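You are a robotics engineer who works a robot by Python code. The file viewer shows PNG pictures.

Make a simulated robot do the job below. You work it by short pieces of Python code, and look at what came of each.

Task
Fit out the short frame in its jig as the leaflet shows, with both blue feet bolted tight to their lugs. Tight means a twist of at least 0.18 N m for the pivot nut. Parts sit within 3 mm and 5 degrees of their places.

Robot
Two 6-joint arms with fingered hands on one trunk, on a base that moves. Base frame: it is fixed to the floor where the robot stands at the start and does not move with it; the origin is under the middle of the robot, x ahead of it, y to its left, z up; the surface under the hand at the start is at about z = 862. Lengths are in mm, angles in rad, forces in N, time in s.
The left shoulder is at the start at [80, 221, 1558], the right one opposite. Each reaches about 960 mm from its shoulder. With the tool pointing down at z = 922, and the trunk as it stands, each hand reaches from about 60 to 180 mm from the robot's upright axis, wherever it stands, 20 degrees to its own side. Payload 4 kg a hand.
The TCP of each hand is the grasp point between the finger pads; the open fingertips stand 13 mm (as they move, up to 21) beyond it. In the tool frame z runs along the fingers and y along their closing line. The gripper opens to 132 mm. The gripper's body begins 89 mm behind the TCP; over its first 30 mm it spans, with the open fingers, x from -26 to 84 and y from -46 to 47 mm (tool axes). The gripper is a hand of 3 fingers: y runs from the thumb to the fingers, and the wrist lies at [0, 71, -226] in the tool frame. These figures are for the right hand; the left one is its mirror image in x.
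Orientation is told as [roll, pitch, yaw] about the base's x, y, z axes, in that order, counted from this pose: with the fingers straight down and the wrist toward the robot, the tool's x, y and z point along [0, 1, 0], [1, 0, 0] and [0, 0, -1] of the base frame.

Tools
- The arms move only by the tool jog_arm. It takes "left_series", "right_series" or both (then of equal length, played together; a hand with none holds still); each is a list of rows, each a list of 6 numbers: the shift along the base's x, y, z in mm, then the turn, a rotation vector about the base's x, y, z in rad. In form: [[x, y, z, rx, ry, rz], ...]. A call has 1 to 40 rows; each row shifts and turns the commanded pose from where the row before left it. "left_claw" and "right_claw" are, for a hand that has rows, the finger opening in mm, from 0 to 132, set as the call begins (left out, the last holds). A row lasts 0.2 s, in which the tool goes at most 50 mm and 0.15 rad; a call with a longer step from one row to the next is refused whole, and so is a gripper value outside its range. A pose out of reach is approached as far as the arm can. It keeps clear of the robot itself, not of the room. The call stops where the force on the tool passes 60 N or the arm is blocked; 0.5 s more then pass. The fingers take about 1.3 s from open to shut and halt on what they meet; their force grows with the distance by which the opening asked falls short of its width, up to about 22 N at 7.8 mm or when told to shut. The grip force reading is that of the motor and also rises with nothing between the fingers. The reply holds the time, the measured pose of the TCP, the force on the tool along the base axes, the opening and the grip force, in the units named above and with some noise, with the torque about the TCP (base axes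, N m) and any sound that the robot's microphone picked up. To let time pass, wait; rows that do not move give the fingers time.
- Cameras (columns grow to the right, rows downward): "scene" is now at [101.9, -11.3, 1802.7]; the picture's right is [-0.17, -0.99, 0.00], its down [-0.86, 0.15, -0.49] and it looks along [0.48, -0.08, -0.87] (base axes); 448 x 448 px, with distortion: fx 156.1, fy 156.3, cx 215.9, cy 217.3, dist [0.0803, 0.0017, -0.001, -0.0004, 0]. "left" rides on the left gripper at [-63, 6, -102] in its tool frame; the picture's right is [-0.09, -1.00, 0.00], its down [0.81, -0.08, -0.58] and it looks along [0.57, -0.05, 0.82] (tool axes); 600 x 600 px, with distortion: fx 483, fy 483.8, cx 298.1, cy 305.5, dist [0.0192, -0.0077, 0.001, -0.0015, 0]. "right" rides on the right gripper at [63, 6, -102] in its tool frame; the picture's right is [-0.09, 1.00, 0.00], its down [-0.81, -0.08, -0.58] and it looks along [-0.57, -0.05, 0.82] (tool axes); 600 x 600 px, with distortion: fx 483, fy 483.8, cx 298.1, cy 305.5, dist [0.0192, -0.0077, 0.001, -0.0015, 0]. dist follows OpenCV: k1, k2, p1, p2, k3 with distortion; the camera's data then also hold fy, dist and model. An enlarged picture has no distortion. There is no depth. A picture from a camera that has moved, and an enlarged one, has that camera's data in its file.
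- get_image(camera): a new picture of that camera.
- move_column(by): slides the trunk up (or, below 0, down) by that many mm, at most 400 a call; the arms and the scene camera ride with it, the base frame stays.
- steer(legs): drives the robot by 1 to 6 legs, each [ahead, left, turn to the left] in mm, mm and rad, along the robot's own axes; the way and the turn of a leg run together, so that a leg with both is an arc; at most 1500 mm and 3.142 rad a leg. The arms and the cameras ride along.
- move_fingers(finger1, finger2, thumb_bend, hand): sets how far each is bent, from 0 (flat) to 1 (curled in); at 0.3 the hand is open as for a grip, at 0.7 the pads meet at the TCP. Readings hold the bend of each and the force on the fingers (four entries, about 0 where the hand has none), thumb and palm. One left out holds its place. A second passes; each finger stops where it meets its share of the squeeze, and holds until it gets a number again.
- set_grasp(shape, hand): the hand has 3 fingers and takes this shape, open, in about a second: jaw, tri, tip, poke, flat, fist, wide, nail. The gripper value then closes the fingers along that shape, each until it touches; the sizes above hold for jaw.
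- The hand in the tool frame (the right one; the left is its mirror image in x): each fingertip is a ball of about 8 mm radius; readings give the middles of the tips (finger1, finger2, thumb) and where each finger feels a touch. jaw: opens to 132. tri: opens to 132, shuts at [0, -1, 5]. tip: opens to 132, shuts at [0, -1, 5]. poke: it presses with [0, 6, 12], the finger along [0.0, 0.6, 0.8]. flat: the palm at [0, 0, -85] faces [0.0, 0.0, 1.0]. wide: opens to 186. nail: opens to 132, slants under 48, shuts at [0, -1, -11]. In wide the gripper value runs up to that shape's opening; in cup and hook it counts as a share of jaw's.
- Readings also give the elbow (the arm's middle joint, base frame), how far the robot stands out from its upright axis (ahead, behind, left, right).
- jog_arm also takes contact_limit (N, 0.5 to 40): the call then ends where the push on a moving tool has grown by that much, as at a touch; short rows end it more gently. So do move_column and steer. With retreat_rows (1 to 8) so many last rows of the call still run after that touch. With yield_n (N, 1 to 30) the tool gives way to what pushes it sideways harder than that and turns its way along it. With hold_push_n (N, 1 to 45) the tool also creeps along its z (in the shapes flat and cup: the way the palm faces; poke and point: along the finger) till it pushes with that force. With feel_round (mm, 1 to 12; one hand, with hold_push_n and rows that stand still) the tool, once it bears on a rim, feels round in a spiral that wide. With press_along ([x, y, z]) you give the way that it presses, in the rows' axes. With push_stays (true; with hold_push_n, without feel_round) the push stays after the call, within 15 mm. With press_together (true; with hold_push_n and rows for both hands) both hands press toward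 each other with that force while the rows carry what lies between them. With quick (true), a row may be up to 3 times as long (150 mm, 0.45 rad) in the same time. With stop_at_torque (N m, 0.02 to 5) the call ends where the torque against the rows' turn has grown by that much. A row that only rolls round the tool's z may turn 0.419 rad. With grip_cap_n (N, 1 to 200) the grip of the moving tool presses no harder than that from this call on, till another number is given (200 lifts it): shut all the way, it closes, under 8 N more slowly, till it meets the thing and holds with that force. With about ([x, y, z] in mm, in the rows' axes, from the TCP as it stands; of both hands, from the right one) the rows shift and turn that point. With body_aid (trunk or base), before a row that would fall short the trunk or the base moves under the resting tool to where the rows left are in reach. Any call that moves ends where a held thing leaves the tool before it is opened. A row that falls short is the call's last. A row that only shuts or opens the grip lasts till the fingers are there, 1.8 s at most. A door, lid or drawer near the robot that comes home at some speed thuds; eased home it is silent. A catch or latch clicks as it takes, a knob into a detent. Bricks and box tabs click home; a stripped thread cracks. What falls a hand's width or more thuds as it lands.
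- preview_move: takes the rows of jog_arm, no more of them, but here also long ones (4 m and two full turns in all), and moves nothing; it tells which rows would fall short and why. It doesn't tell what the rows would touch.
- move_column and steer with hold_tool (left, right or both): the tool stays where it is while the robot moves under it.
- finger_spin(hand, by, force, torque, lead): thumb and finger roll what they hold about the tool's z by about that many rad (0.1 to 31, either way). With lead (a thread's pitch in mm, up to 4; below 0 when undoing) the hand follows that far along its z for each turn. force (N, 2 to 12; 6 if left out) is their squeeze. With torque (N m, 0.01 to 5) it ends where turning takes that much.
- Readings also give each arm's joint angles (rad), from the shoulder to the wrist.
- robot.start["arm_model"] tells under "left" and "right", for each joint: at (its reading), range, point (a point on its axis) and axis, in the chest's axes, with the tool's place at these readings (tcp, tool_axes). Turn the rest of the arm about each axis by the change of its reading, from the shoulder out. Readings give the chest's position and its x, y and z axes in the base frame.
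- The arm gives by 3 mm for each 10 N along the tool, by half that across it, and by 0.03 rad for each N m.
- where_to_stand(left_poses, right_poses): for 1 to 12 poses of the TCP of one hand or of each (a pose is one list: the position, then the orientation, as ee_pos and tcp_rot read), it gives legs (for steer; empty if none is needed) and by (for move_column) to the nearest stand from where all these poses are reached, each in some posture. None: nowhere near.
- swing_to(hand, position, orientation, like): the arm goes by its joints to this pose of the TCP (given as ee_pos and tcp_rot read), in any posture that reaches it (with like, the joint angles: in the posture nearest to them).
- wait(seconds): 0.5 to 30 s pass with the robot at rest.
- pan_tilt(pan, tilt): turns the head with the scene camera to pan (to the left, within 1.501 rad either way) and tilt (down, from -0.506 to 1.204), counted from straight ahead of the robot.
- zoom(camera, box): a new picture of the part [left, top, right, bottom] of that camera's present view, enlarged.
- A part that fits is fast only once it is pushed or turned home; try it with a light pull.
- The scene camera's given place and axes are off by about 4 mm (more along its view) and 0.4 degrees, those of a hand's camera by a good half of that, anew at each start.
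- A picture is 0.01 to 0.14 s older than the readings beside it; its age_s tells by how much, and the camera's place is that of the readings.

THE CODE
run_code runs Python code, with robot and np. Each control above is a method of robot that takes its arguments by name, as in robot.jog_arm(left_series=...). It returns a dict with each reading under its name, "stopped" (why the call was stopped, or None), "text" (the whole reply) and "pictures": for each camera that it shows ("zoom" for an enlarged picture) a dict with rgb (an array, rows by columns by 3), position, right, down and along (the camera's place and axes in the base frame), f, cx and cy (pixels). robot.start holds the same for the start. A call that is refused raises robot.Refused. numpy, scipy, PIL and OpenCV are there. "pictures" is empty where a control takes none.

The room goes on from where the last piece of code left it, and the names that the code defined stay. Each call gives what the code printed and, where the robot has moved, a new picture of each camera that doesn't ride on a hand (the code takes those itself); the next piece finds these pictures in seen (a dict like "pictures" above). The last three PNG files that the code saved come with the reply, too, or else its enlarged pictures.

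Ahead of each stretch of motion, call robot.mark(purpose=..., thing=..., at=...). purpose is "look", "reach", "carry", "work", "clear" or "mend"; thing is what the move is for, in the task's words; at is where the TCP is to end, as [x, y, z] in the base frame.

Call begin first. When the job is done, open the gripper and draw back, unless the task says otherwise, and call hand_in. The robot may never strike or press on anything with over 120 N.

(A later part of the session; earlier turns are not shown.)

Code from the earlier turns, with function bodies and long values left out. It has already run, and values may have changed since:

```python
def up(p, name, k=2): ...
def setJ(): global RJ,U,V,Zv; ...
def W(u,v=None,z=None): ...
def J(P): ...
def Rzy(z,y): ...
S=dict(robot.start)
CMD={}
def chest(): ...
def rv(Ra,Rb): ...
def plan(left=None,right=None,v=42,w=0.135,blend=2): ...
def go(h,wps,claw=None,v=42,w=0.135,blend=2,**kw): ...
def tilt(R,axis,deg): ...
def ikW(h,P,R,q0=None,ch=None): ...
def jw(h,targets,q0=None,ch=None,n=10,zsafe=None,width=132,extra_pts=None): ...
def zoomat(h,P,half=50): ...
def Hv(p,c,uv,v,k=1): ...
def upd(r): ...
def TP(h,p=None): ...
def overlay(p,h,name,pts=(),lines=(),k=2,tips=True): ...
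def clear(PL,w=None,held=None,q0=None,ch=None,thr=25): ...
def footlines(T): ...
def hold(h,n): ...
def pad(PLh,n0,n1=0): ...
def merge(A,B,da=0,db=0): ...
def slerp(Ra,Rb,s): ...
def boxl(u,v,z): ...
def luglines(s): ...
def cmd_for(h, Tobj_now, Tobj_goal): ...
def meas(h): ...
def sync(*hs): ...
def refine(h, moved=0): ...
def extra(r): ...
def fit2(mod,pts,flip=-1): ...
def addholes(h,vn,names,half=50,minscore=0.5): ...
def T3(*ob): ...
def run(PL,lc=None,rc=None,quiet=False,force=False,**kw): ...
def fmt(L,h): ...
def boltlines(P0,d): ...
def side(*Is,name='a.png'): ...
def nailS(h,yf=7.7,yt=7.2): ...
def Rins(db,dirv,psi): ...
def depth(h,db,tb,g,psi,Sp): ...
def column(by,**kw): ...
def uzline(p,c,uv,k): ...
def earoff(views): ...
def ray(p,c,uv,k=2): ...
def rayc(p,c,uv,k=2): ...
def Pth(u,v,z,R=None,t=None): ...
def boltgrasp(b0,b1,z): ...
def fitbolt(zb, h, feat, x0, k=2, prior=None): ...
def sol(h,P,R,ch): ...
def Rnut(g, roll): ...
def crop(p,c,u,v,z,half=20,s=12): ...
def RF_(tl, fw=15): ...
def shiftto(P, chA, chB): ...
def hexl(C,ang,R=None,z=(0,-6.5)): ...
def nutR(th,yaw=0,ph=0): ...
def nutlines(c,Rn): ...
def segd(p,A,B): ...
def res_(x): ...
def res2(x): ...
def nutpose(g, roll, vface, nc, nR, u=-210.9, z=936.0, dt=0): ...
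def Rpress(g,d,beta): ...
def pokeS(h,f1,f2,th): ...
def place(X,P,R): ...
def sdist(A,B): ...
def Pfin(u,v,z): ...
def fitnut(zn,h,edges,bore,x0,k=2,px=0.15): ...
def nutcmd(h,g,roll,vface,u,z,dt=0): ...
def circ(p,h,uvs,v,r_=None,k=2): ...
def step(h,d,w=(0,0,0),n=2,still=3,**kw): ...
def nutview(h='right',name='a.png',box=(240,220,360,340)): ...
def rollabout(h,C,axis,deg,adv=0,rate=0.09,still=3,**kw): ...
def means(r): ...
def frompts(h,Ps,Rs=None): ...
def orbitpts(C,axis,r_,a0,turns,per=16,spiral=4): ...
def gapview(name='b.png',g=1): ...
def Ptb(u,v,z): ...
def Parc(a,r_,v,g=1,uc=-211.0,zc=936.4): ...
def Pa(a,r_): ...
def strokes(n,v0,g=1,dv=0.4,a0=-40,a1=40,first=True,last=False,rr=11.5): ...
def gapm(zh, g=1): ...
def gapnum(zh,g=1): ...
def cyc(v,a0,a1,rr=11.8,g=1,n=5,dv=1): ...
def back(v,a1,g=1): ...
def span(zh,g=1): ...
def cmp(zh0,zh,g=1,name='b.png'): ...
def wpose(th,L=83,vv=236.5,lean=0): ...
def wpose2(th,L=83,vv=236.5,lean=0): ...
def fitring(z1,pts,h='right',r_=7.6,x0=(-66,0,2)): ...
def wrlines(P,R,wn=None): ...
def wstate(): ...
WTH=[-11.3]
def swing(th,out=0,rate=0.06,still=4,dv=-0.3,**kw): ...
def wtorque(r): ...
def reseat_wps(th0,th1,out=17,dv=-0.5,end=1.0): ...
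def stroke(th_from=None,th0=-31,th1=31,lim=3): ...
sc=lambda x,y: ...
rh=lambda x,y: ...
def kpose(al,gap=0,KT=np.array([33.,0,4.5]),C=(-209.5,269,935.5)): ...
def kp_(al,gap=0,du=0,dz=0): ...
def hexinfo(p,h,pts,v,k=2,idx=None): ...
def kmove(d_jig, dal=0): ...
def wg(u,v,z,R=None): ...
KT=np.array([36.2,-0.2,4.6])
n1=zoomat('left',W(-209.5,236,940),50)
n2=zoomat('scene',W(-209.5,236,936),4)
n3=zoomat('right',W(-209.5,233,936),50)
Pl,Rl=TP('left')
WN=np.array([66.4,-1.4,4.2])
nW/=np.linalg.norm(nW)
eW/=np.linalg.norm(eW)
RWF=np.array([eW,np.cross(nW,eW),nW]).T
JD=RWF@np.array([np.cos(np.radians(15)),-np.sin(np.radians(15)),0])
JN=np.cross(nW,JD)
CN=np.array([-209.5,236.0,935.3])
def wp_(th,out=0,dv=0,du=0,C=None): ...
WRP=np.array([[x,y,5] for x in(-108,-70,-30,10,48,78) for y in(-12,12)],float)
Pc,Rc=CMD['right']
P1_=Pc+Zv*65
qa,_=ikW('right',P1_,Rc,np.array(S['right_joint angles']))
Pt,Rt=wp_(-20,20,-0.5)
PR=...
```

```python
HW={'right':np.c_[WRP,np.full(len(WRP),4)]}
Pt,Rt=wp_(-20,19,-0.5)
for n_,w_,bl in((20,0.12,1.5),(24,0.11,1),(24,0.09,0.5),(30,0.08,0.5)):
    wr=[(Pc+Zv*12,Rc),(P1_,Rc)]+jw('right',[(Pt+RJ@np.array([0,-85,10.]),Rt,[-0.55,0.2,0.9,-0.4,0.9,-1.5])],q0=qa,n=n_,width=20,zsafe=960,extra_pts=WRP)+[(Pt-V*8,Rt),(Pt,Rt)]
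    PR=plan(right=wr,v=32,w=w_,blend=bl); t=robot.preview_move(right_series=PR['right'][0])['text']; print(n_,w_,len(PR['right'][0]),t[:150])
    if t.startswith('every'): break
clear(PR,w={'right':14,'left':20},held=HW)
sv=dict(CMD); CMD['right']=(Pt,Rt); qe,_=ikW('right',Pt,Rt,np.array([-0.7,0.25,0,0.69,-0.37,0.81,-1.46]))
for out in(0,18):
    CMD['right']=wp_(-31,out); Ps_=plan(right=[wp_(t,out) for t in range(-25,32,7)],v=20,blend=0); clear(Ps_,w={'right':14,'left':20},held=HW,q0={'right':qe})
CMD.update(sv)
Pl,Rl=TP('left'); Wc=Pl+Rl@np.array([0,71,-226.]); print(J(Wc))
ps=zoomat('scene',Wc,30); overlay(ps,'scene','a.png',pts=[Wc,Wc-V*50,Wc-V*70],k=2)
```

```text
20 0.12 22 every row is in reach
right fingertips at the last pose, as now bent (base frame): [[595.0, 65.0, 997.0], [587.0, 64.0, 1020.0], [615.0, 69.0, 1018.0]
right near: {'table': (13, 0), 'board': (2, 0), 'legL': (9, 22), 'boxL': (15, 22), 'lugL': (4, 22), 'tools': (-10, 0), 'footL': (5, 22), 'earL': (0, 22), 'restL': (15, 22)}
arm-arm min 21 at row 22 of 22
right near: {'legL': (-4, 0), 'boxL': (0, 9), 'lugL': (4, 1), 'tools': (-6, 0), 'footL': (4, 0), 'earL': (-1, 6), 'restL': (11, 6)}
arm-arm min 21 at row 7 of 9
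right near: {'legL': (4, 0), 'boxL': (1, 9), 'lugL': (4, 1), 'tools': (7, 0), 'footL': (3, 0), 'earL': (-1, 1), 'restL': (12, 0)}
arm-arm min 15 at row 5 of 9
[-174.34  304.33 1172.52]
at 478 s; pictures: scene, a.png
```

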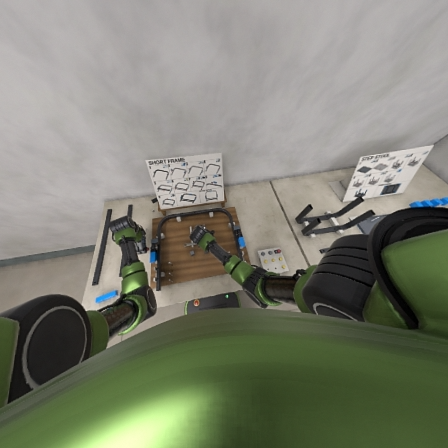

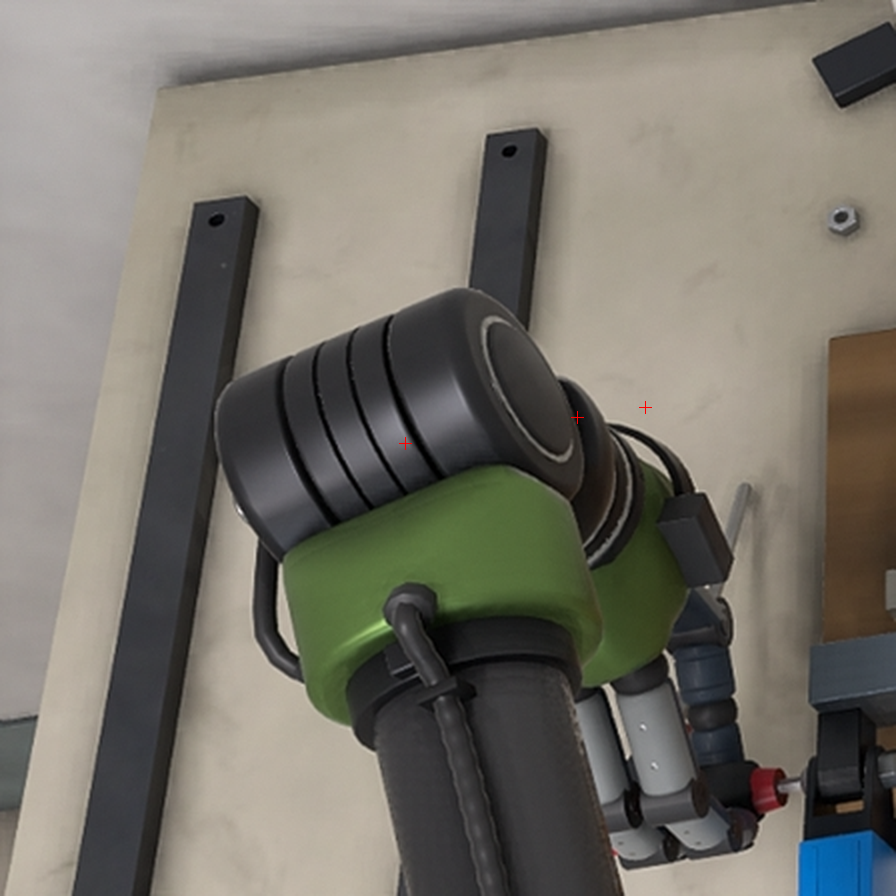

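```python
r=run(PR); print(S['right_touch'],S['right_fingertips'])
def wrlines(P,R):
    L=[]
    for dz in(-2.75,2.75):
        c=WN+nW*dz; L.append([P+R@(c+JD*a+JN*b) for a,b in[(10,6.7),(-3.5,6.7),(-7.5,0),(-3.5,-6.7),(10,-6.7)]])
        L.append([P+R@(c-JD*3+15*(JD*np.cos(a)+JN*np.sin(a))) for a in np.linspace(0.5,5.78,30)])
    return L
def wstate():
    P,R=TP('right'); N=J(P+R@WN); d=W(N)-W(CN); print('open end',N.round(1),'out %.1f'%(-(d@(R@JD))),'side %.1f'%(d@(R@JN)),S['right_touch'],S['right_finger forces'])
wstate()
l1=zoomat('left',W(-216,236,950),70); overlay(l1,'left','a.png',lines=wrlines(*TP('right')),k=2,tips=False)
ps=zoomat('scene',W(-215,238,950),6); overlay(ps,'scene','b.png',lines=wrlines(*TP('right')),k=2)
```

```text
right J [-244.73  230.79 1013.14] err [-0.76 -0.08  0.22] rot err [ 0.19 -0.11  0.11] F [-0.86  0.86 -0.4 ] T [-0.02  0.    0.01] w 10.6 g 12.8 [6.2, 6.4, 0.0, 0.0, 12.3, 0.1] q [-0.74  0.17  0.84 -0.34  0.8  -1.56]
 t 482.8 stopped: None
[[12.2, 6.3, 4.3], [-10.7, 5.9, 4.9], [0.1, -8.1, 4.0]] [[11.9, 12.4, 5.0], [-12.3, 11.4, 5.2], [-0.2, -14.0, 2.3]]
open end [-221.   235.7  951.1] out 19.6 side 0.3 [[12.2, 6.3, 4.3], [-10.7, 5.9, 4.9], [0.1, -8.1, 4.0]] [6.2, 6.4, 0.0, 0.0, 12.3, 0.1]
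at 483 s; pictures: scene, a.png, b.png
```

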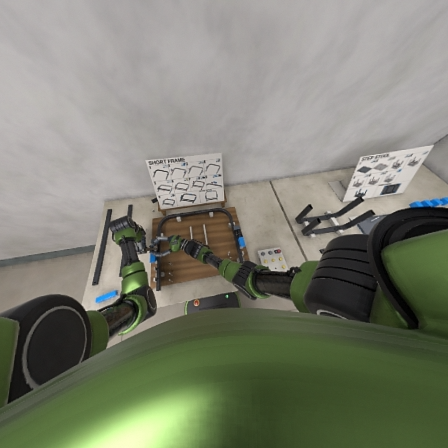

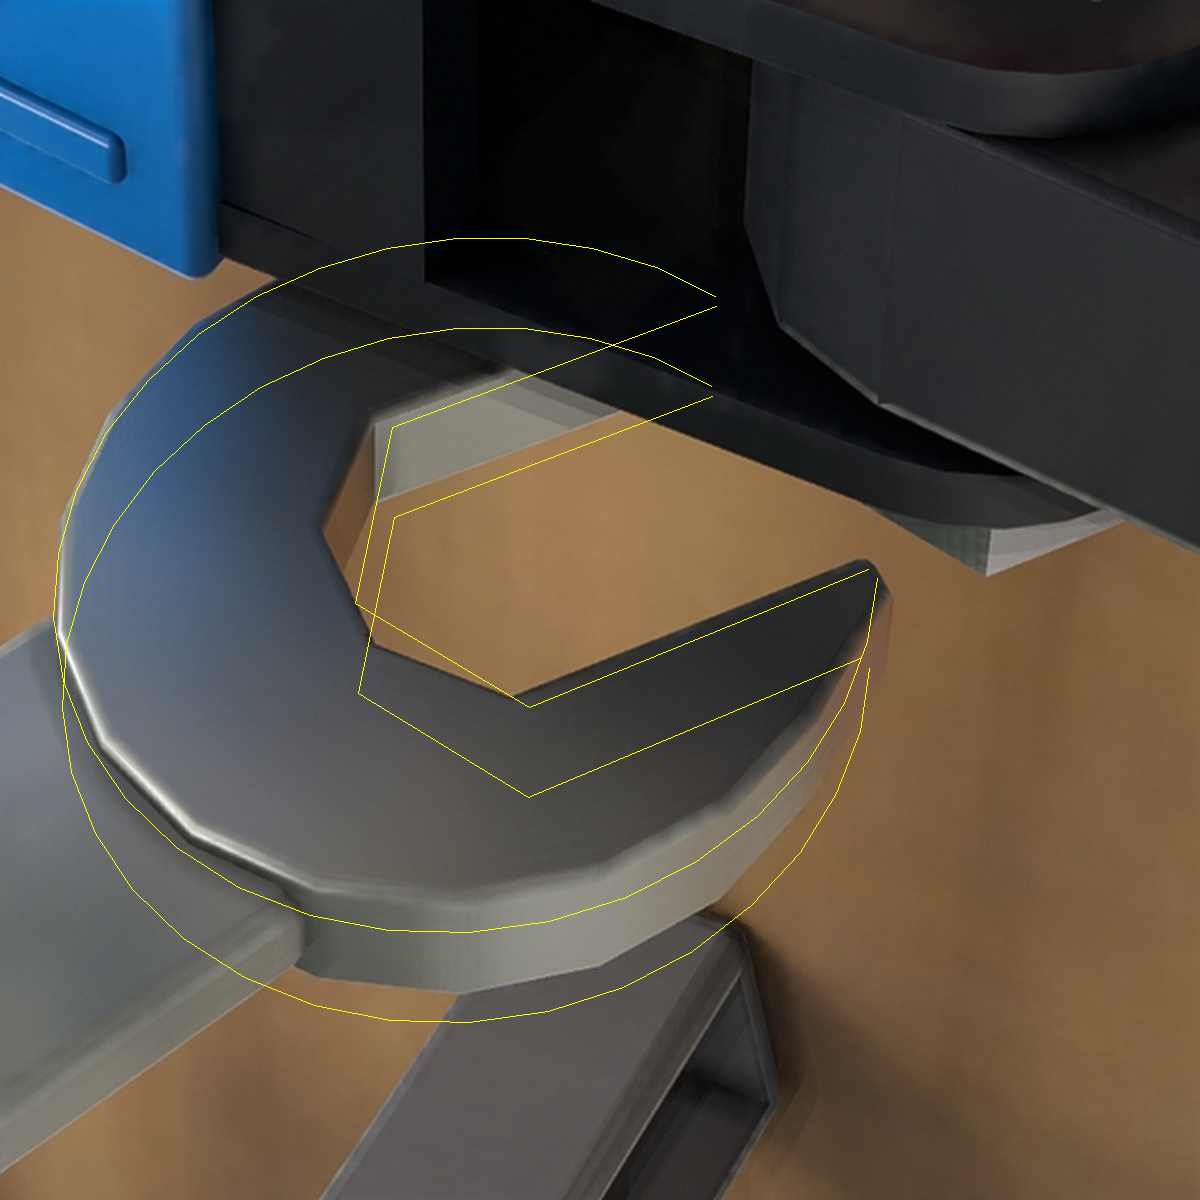

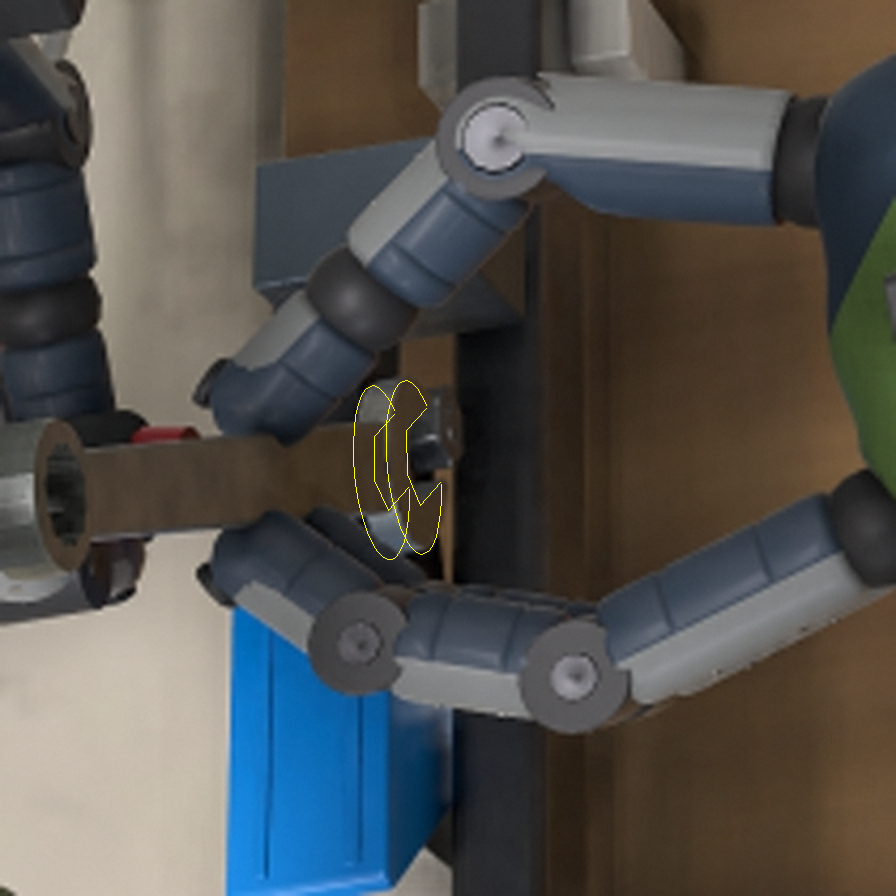

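```python
robot.mark(purpose='work',thing='left pivot nut',at=wp_(20,0)[0].tolist())
r=go('right',[wp_(-20,12,-0.5),wp_(-20,1.0,-0.3)],v=4,blend=0.5,contact_limit=4); wstate()
l1=zoomat('left',W(-212,236,945),70); up(l1,'a.png',1)
WTH[0]=-20
def wang():
    x=-(meas('right')[1]@RWF)[:,0]@RJ; return np.degrees(np.arctan2(x[0],x[2]))
def swing(th,out=0.5,rate=0.06,still=4,dv=-0.3,**kw):
    n=max(1,int(np.ceil(abs(np.radians(th-WTH[0]))/rate))); Ps=[CMD['right'][0]]; Rs=[CMD['right'][1]]
    for t in np.linspace(WTH[0],th,n+1)[1:]:
        P,R=wp_(t,out,dv); Ps.append(P); Rs.append(R)
    Ps+=[Ps[-1]]*still; Rs+=[Rs[-1]]*still
    rows=[np.r_[Ps[i+1]-Ps[i],rv(Rs[i],Rs[i+1])].tolist() for i in range(len(Ps)-1)]
    r=run({'right':(rows,np.array(Ps),np.array(Rs))},quiet=True,**kw)
    WTH[0]=wang() if r['stopped'] else th
    print('th %.1f'%WTH[0],r['stopped']); wtorque(r); wstate(); extra(r); return r
if not r['stopped']:
    r=swing(20,rate=0.04,contact_limit=3)
    side(zoomat('left',W(-212,236,945),70),zoomat('left',W(-209.9,271,935),50),name='b.png')
    ps=zoomat('scene',W(-150,290,920),20); up(ps,'c.png',2)
```

```text
right J [-233.56  231.24  999.13] err [0.08 0.17 0.95] rot err [ 0.22 -0.03 -0.02] F [-0.4  -0.54 -0.5 ] T [0. 0. 0.] w 10.6 g 13.0 [6.3, 6.5, 0.0, 0.0, 12.2, 0.0] q [-0.72  0.26  0.67 -0.34  0.89 -1.58]
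 t 484.5 stopped: None
open end [-210.   236.1  937.1] out 1.7 side -0.7 [[12.4, 5.7, 4.9], [-11.3, 6.2, 4.1], [0.1, -7.6, 4.2]] [6.3, 6.5, 0.0, 0.0, 12.2, 0.0]
th 20.0 None
F [-0.57  0.39 -0.97] Ttcp [-0.01  0.03 -0.02] torque about bolt -0.019 | left [-0.3  0.4 -1. ] 7.0
open end [-208.6  235.3  935.2] out -0.0 side -0.9 [[11.6, 5.7, 3.8], [-11.3, 4.8, 4.7], [0.2, -8.3, 4.3]] [6.4, 6.6, 0.0, 0.0, 12.8, 0.0]
   > left_mean force: [-0.33, 0.38, -0.96]
   > right_mean force: [-0.63, 0.29, -0.97]
at 489 s; pictures: scene, a.png, b.png, c.png
```

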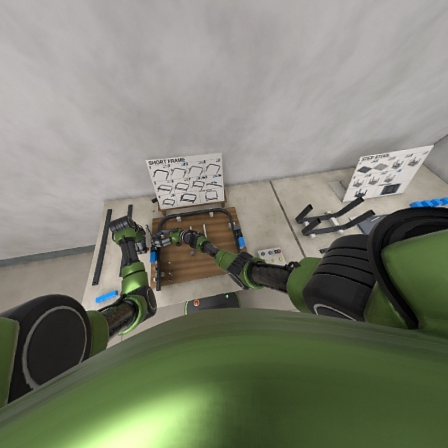

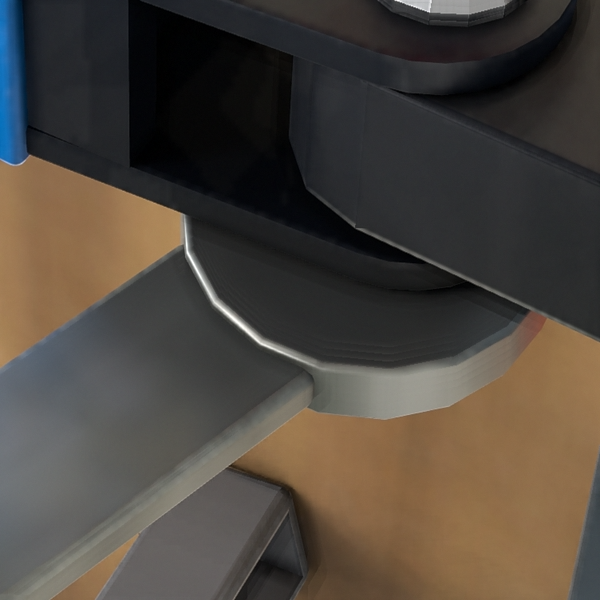

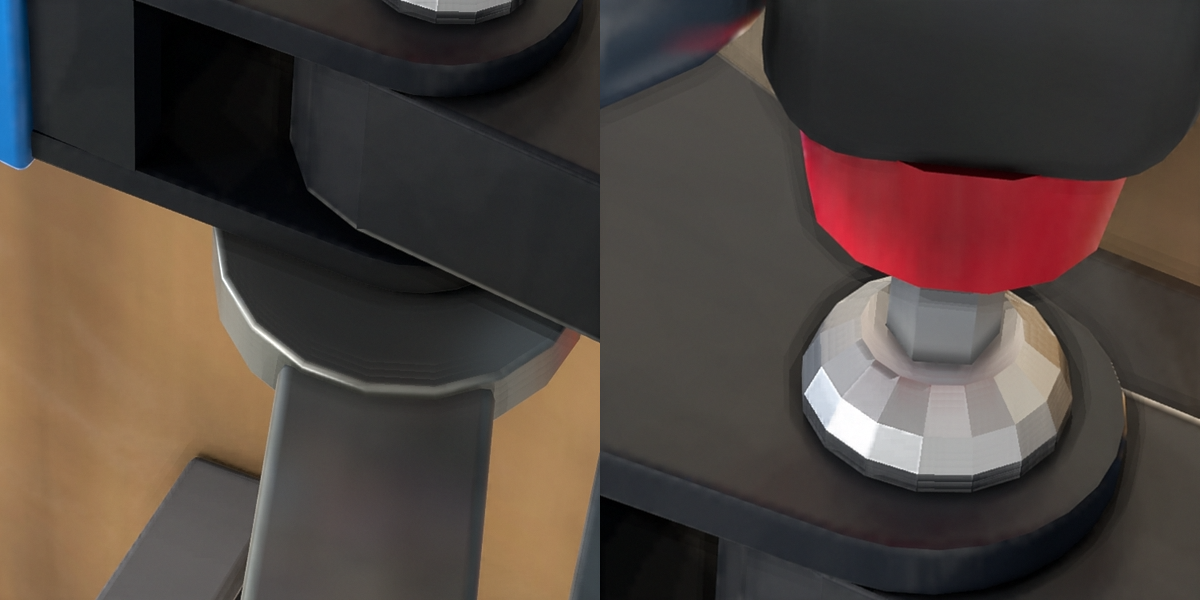

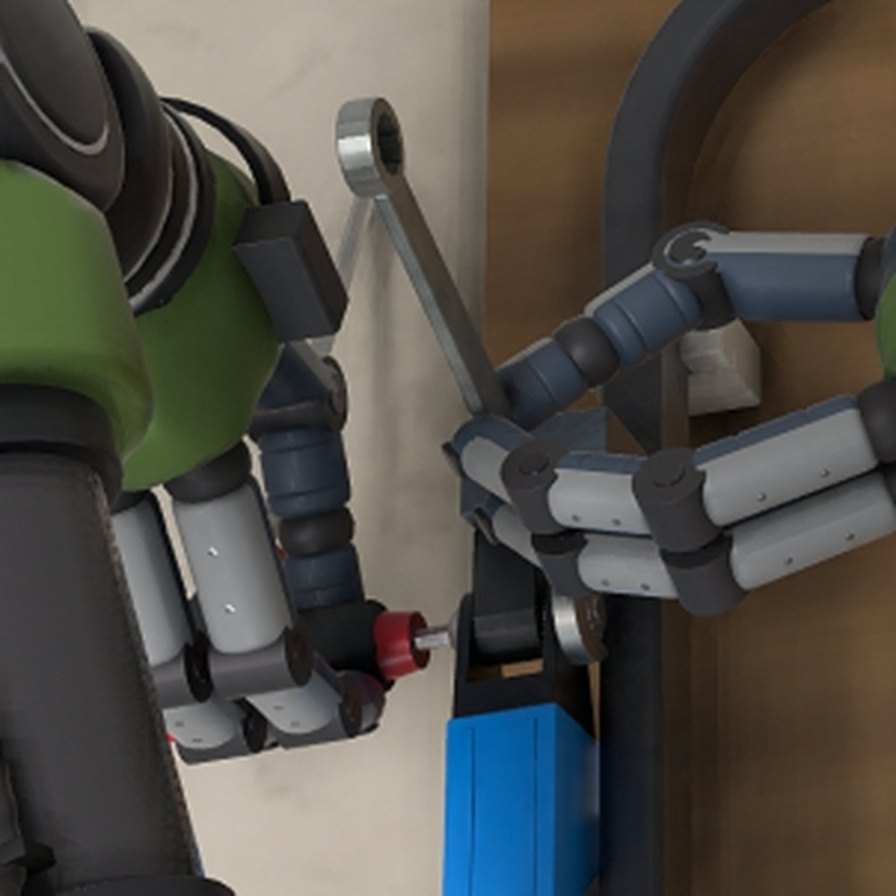

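```python
sync('left'); step('left',(0,-1.0,0),n=1,still=2)
def stroke(th_from=None,th0=-31,th1=31,lim=3):
    wps=[wp_(th_from,11,-0.3),wp_(th_from-2,18,-0.3)]
    wps+=[wp_(t,18,-0.3) for t in np.linspace(th_from-8,th0+6,5)]+[wp_(th0,17,-0.3),wp_(th0,14,-0.3)]
    r=go('right',wps,v=14,w=0.135,blend=1,quiet=True)
    if r['stopped']: print(r['stopped']); return r
    wps=[wp_(th0,4,-0.3)]+[wp_(t,0.7,-0.3) for t in np.linspace(th0+1,th1,9)]
    PL=plan(right=wps,v=4,w=0.06,blend=0.5); rows,Ps,Rs=PL['right']
    PL={'right':(rows+[[0]*6]*3,np.vstack([Ps,[Ps[-1]]*3]),np.concatenate([Rs,[Rs[-1]]*3]))}
    r=run(PL,quiet=True,contact_limit=lim)
    WTH[0]=wang() if r['stopped'] else th1
    print('th %.1f'%WTH[0],r['stopped']); wtorque(r); wstate(); extra(r); return r
r=swing(31,rate=0.04,contact_limit=3)
if not r['stopped']: r=stroke(31)
side(zoomat('left',W(-212,236,945),70),zoomat('left',W(-209.9,271,935),50),name='b.png')
```

```text
left meanF [-0.52  1.37 -0.3 ] fingers [8.1, 7.4, 0.1, 0.1, 14.9, 0.0] T [0.01 0.04 0.03]
right meanF [-0.54  0.11 -0.66] fingers [6.4, 6.7, 0.0, 0.0, 12.8, 0.0] T [-0.02  0.04 -0.02]
  t 489.7 None
th 31.0 None
F [ 0.02 -0.07 -0.4 ] Ttcp [ 0.02  0.03 -0.02] torque about bolt -0.040 | left [-1.   2.6 -0.1] 7.4
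open end [-210.7  235.3  934.3] out -1.3 side 0.9 [[11.9, 5.9, 3.8], [-11.0, 5.7, 5.2], [0.5, -9.3, 4.5]] [6.0, 6.8, 0.1, 0.0, 13.0, 0.0]
   > left_mean force: [-1.41, 2.42, -0.13]
   > right_mean force: [0.03, -0.07, -0.4]
th 31.0 None
F [-0.44  0.24 -0.69] Ttcp [0.02 0.02 0.01] torque about bolt -0.015 | left [-0.9  2.5 -0.6] 7.7
open end [-209.2  236.1  934.6] out -0.6 side -0.5 [[12.0, 6.1, 3.6], [-11.5, 6.5, 4.9], [0.2, -7.7, 3.4]] [6.3, 6.3, 0.0, 0.0, 12.4, 0.0]
   > left_mean force: [-1.28, 2.31, -0.59]
   > right_mean force: [-0.47, 0.16, -0.69]
at 500 s; pictures: scene, b.png
```

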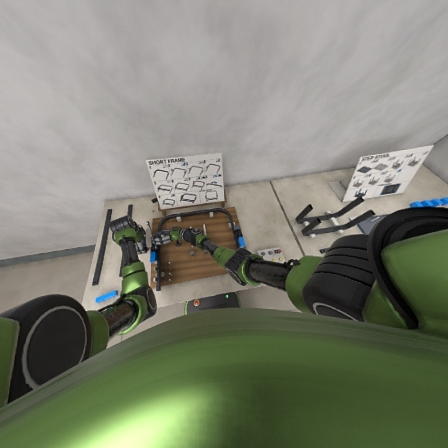

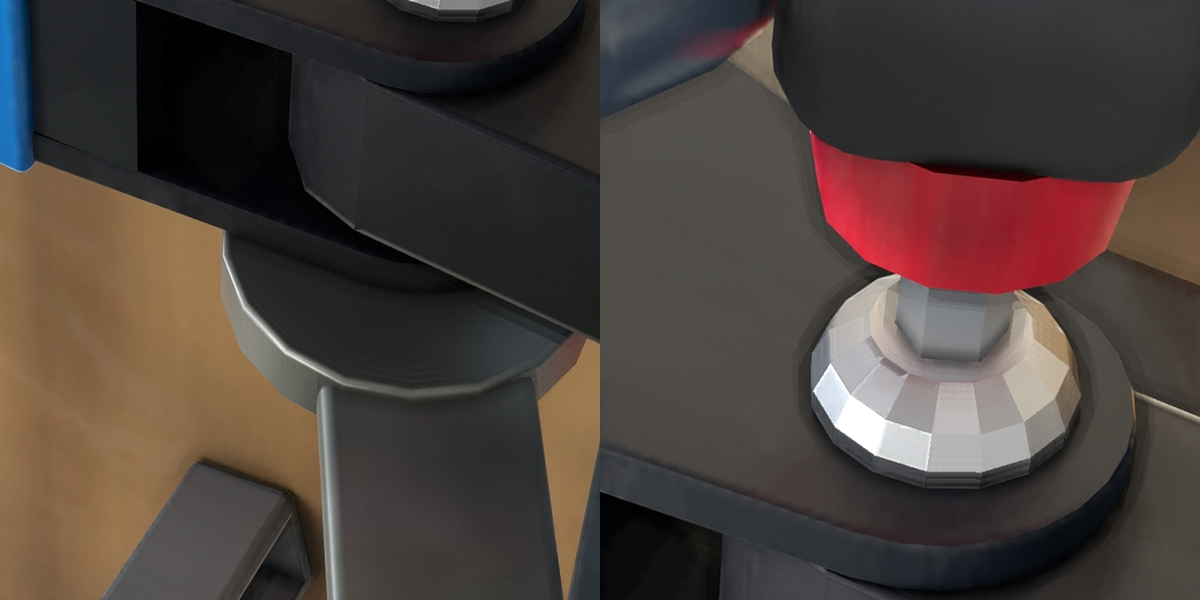

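```python
for k in range(2):
    r=stroke(31)
    if r['stopped']: break
side(zoomat('left',W(-212,236,945),70),zoomat('left',W(-209.9,271,935),50),name='b.png')
ps=zoomat('scene',W(-210,238,938),4); up(ps,'c.png',2)
```

```text
th -4.2 stopped in row 13 (right hand): the force on the tool changed by as much as was asked; the commanded pose now lies on the row's line, as far along as the tool got
F [0.02 0.1  1.1 ] Ttcp [-0.01 -0.04 -0.02] torque about bolt 0.031 | left [ 0.1  1.6 -0.6] 7.9
open end [-210.4  234.9  937.4] out 2.3 side 0.2 [[11.1, 6.2, 4.4], [-12.3, 6.3, 5.1], [0.1, -8.4, 4.2]] [6.0, 6.4, 0.0, 0.0, 11.9, 0.0]
   > stopped in row 13 (right hand): the force on the tool changed by as much as was asked; the commanded pose now lies on the row's line, as far along as the tool got
at 506 s; pictures: scene, b.png, c.png
```

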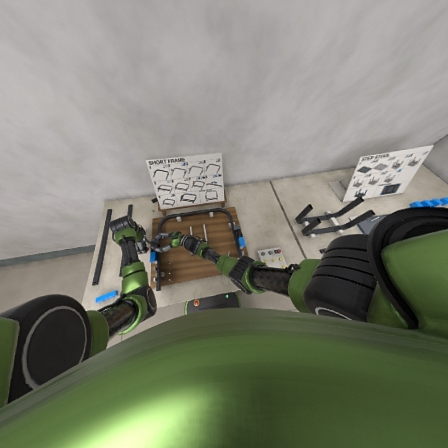

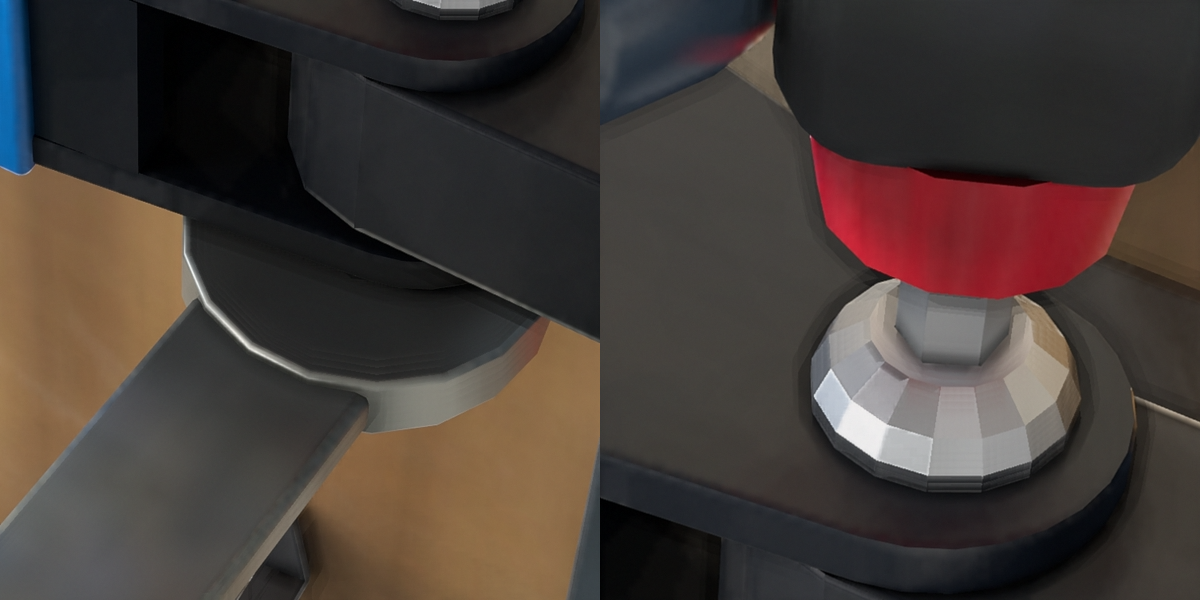

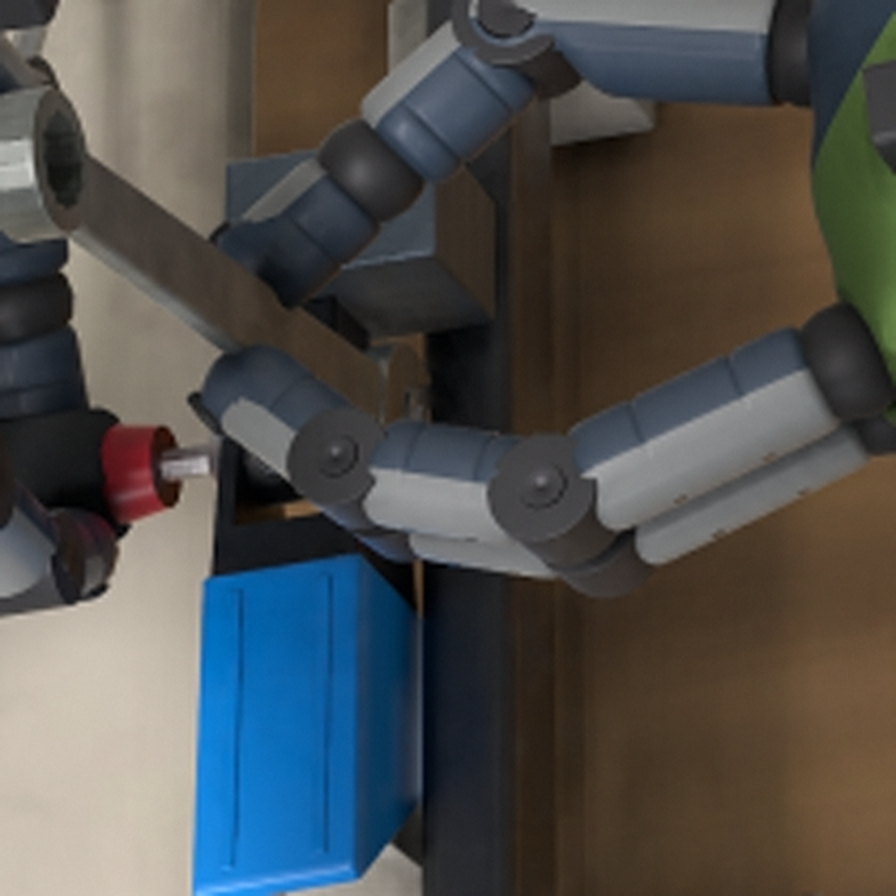

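```python
def tq(r):
    F=np.array(r['right_mean force']); P,R=TP('right'); return -(np.array(S['right_torque'])+np.cross(P-W(CN),F)/1000)@V
for th in (4,13,22,31):
    r=swing(th,out=0.8,rate=0.05,still=3)
    if tq(r)>0.12 or r['stopped']: break
side(zoomat('left',W(-212,236,945),70),zoomat('left',W(-209.9,271,935),50),name='b.png')
```

```text
th 4.0 None
F [-1.72 -0.23  2.44] Ttcp [ 0.01 -0.    0.03] torque about bolt 0.130 | left [-0.3  2.8  0. ] 7.7
open end [-207.7  234.8  935.7] out 0.1 side -1.9 [[12.6, 6.9, 5.4], [-10.9, 5.7, 5.2], [0.1, -7.5, 4.1]] [6.8, 6.2, 0.0, 0.1, 11.3, 0.0]
   > left_mean force: [-0.8, 2.75, 0.05]
   > right_mean force: [-1.65, -0.52, 2.44]
at 508 s; pictures: scene, b.png
```

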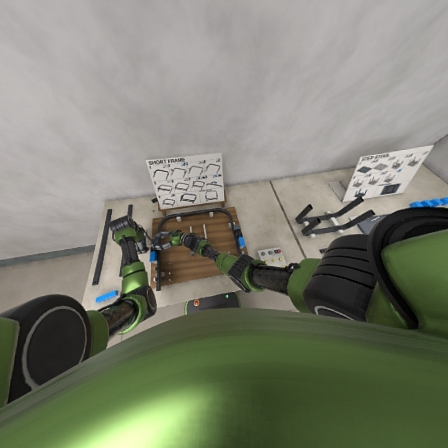

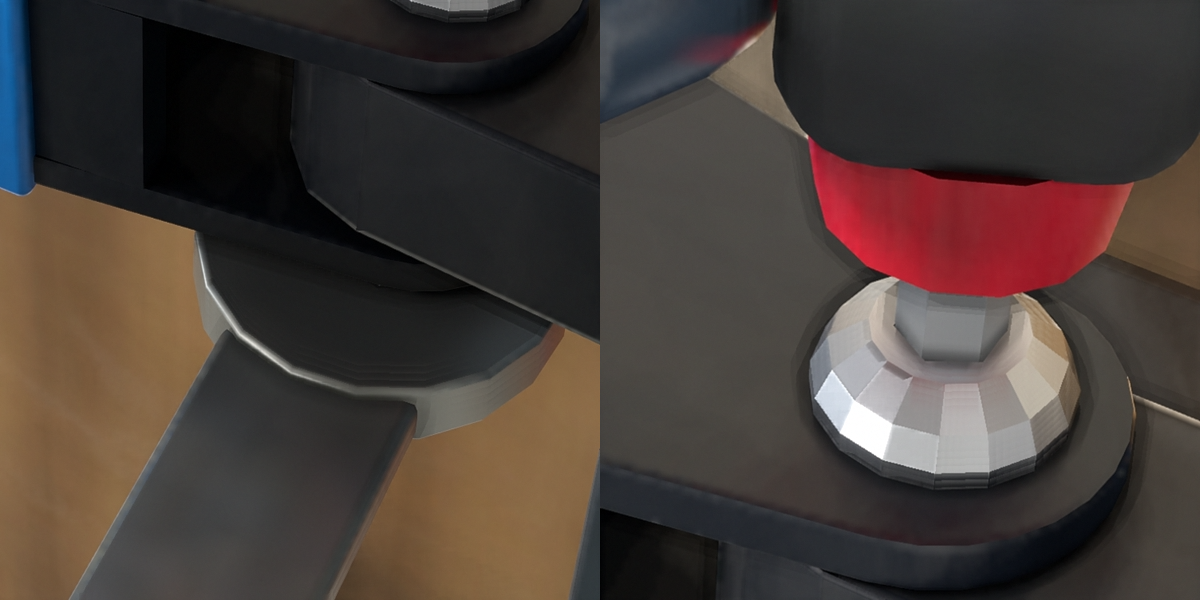

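```python
for th in (8,12,16,20):
    r=swing(th,out=1.2,rate=0.04,still=4)
    if tq(r)>0.27 or r['stopped']: break
side(zoomat('left',W(-225,250,945),130),zoomat('left',W(-209.9,271,935),50),name='b.png')
ps=zoomat('scene',W(-150,290,920),22); up(ps,'c.png',2)
```

```text
th 8.0 None
F [-1.57  0.14  0.54] Ttcp [ 0.01 -0.05  0.02] torque about bolt 0.160 | left [-0.4  2.5 -0.1] 7.9
open end [-208.5  235.7  934.6] out -0.8 side -0.9 [[11.6, 6.8, 4.3], [-11.2, 7.4, 5.2], [-0.7, -8.1, 4.2]] [6.4, 6.4, 0.0, 0.0, 11.4, 0.1]
   > left_mean force: [-0.82, 2.36, -0.09]
   > right_mean force: [-1.57, -0.13, 0.54]
th 12.0 None
F [-1.45 -0.12 -0.99] Ttcp [-0.03 -0.06  0.01] torque about bolt 0.140 | left [-0.6  2.7 -0.4] 7.8
open end [-209.8  236.6  936.2] out 0.9 side 0.2 [[11.5, 7.0, 4.9], [-11.9, 7.4, 4.3], [-0.2, -8.0, 3.3]] [6.1, 6.7, 0.0, 0.0, 11.5, 0.0]
   > left_mean force: [-1.05, 2.56, -0.38]
   > right_mean force: [-1.41, -0.37, -0.99]
th 16.0 None
F [-1.6   0.1  -1.08] Ttcp [-0.01  0.   -0.01] torque about bolt 0.083 | left [-0.5  2.6 -0.1] 7.8
open end [-209.8  235.3  936.1] out 0.8 side 0.3 [[12.1, 6.9, 5.2], [-11.0, 7.4, 4.6], [-0.7, -8.7, 4.7]] [6.8, 6.4, 0.0, 0.0, 11.4, 0.0]
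   > left_mean force: [-0.94, 2.43, -0.1]
   > right_mean force: [-1.59, -0.18, -1.08]
th 20.0 None
F [-2.2  -0.04 -1.29] Ttcp [-0.01  0.02 -0.02] torque about bolt 0.090 | left [-0.7  2.7 -0.6] 7.8
open end [-209.7  236.   936. ] out 0.6 side 0.2 [[12.0, 7.8, 5.4], [-11.3, 7.0, 4.9], [0.8, -8.1, 4.7]] [6.9, 6.4, 0.0, 0.0, 11.4, 0.1]
   > left_mean force: [-1.17, 2.51, -0.63]
   > right_mean force: [-2.16, -0.42, -1.29]
at 517 s; pictures: scene, b.png, c.png
```

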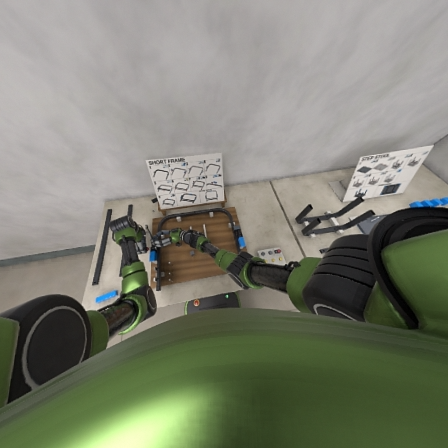

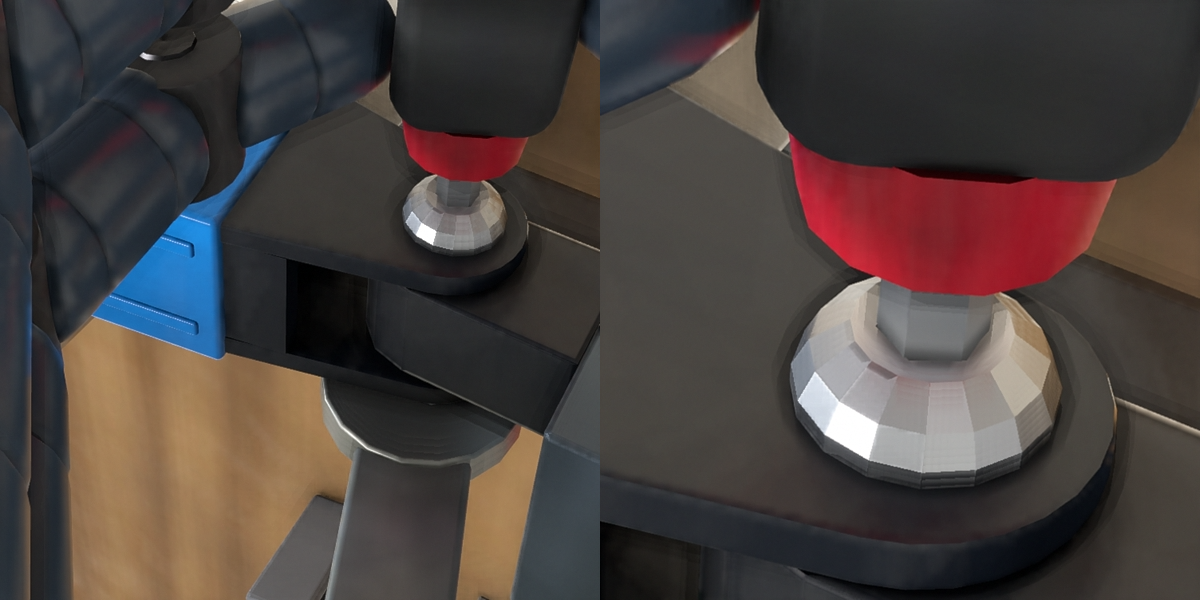

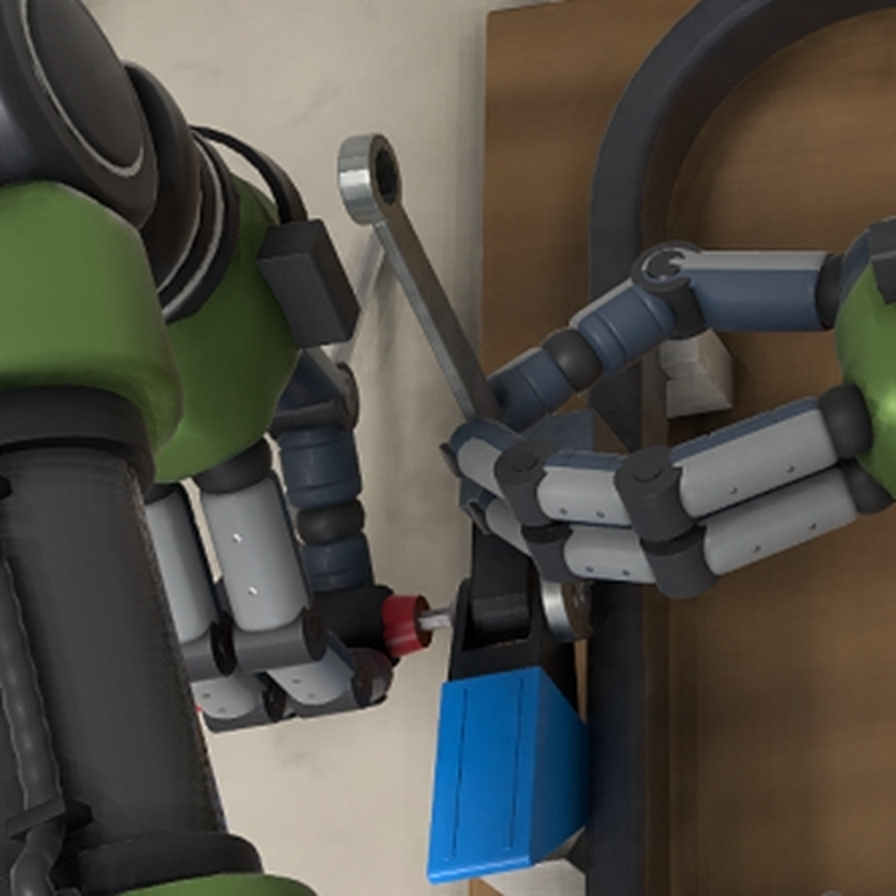

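```python
def tqm(sec=1.0,h='right'):
    r=upd(robot.wait(seconds=sec)); F=np.array(r[h+'_mean force']); P,R=TP(h); T=np.array(r[h+'_torque'])
    print('F',(F@RJ).round(2),'lever torque %.3f'%(-np.cross(P-W(CN),F)@V/1000),'Ttcp %.3f'%(-T@V)); return r
for th in (26,31):
    r=swing(th,out=1.0,rate=0.045,still=5)
    if tq(r)>0.27 or r['stopped']: break
side(zoomat('left',W(-225,250,945),130),zoomat('left',W(-209.9,271,935),50),name='b.png')
ps=zoomat('scene',W(-150,290,920),22); up(ps,'c.png',2)
```

```text
th 26.0 None
F [-1.86 -0.2   0.4 ] Ttcp [0.02 0.01 0.  ] torque about bolt 0.119 | left [-0.5  1.5  0.6] 8.1
open end [-209.5  235.5  936.5] out 1.1 side 0.2 [[12.2, 7.0, 4.6], [-12.1, 7.4, 4.9], [-0.1, -8.3, 3.6]] [6.8, 6.7, 0.0, 0.0, 11.6, 0.0]
   > left_mean force: [-0.76, 1.37, 0.62]
   > right_mean force: [-1.8, -0.52, 0.4]
th 31.0 None
F [-2.76 -0.35  0.01] Ttcp [-0.01  0.03  0.01] torque about bolt 0.129 | left [-0.2  1.1  0.6] 8.2
open end [-210.3  236.   936.3] out 0.7 side 1.1 [[11.5, 7.0, 4.9], [-11.7, 7.7, 4.9], [0.4, -8.1, 3.8]] [7.1, 6.4, 0.0, 0.0, 11.4, 0.0]
   > left_mean force: [-0.35, 1.04, 0.59]
   > right_mean force: [-2.66, -0.82, 0.01]
at 524 s; pictures: scene, b.png, c.png
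```

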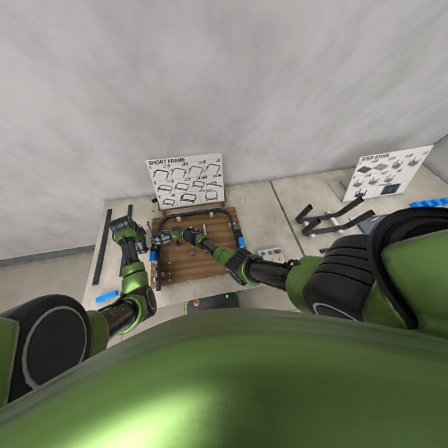

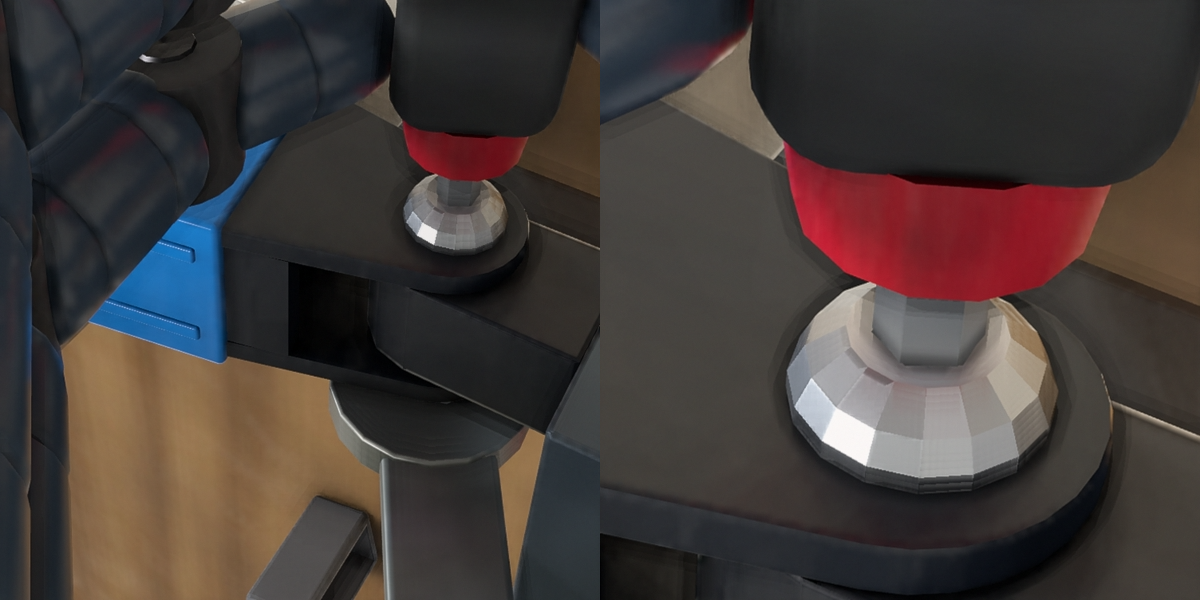

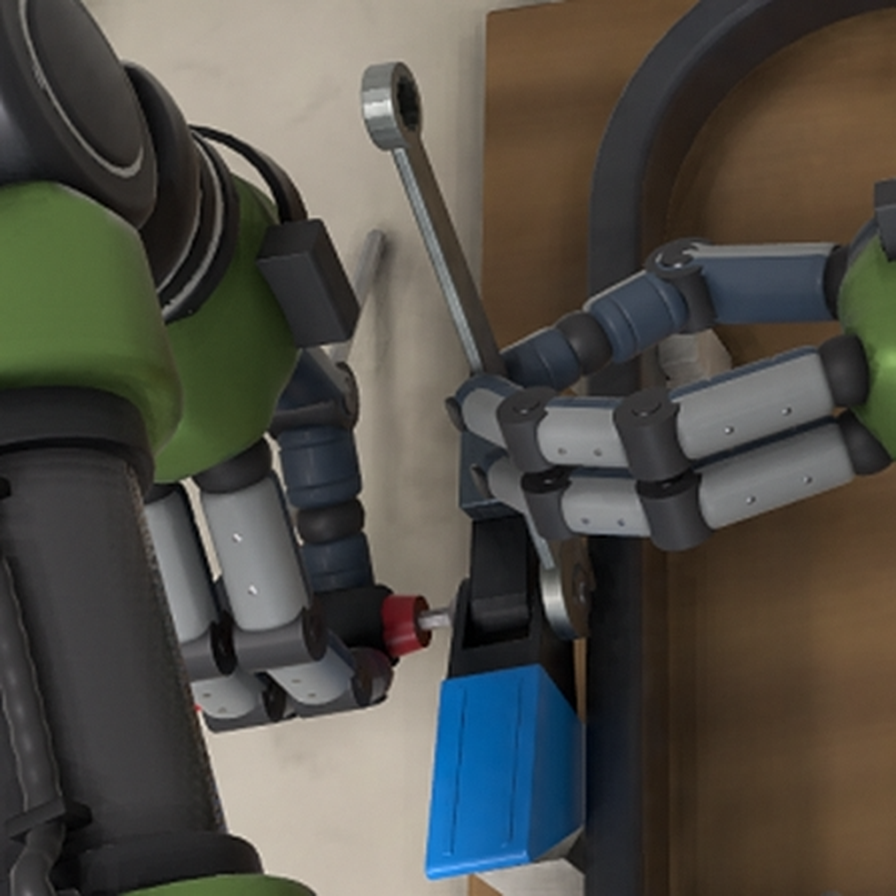

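```python
r=go('right',[wp_(28,1,-0.3),wp_(27.5,11,-0.3),wp_(24,18,-0.3)]+[wp_(t,18,-0.3) for t in np.linspace(16,-24,4)],v=12,w=0.12,blend=1); wstate()
n1=zoomat('left',W(-209.5,236,940),70); up(n1,'a.png',2)
ps=zoomat('scene',W(-230,250,940),8); up(ps,'c.png',2)
```

```text
right J [-248.45  229.83 1010.49] err [ 0.22 -1.24  0.94] rot err [0.17 0.25 0.08] F [-0.6 -0.5  0.1] T [ 0.   -0.03  0.02] w 10.3 g 13.3 [6.3, 6.1, 0.0, 0.0, 12.1, 0.0] q [-0.74  0.18  0.81 -0.33  0.85 -1.63]
 t 529.7 stopped: None
open end [-220.9  234.7  950.1] out 18.7 side -0.4 [[11.0, 8.6, 4.5], [-12.4, 6.5, 4.7], [0.5, -8.3, 4.7]] [6.3, 6.1, 0.0, 0.0, 12.1, 0.0]
at 530 s; pictures: scene, a.png, c.png
```

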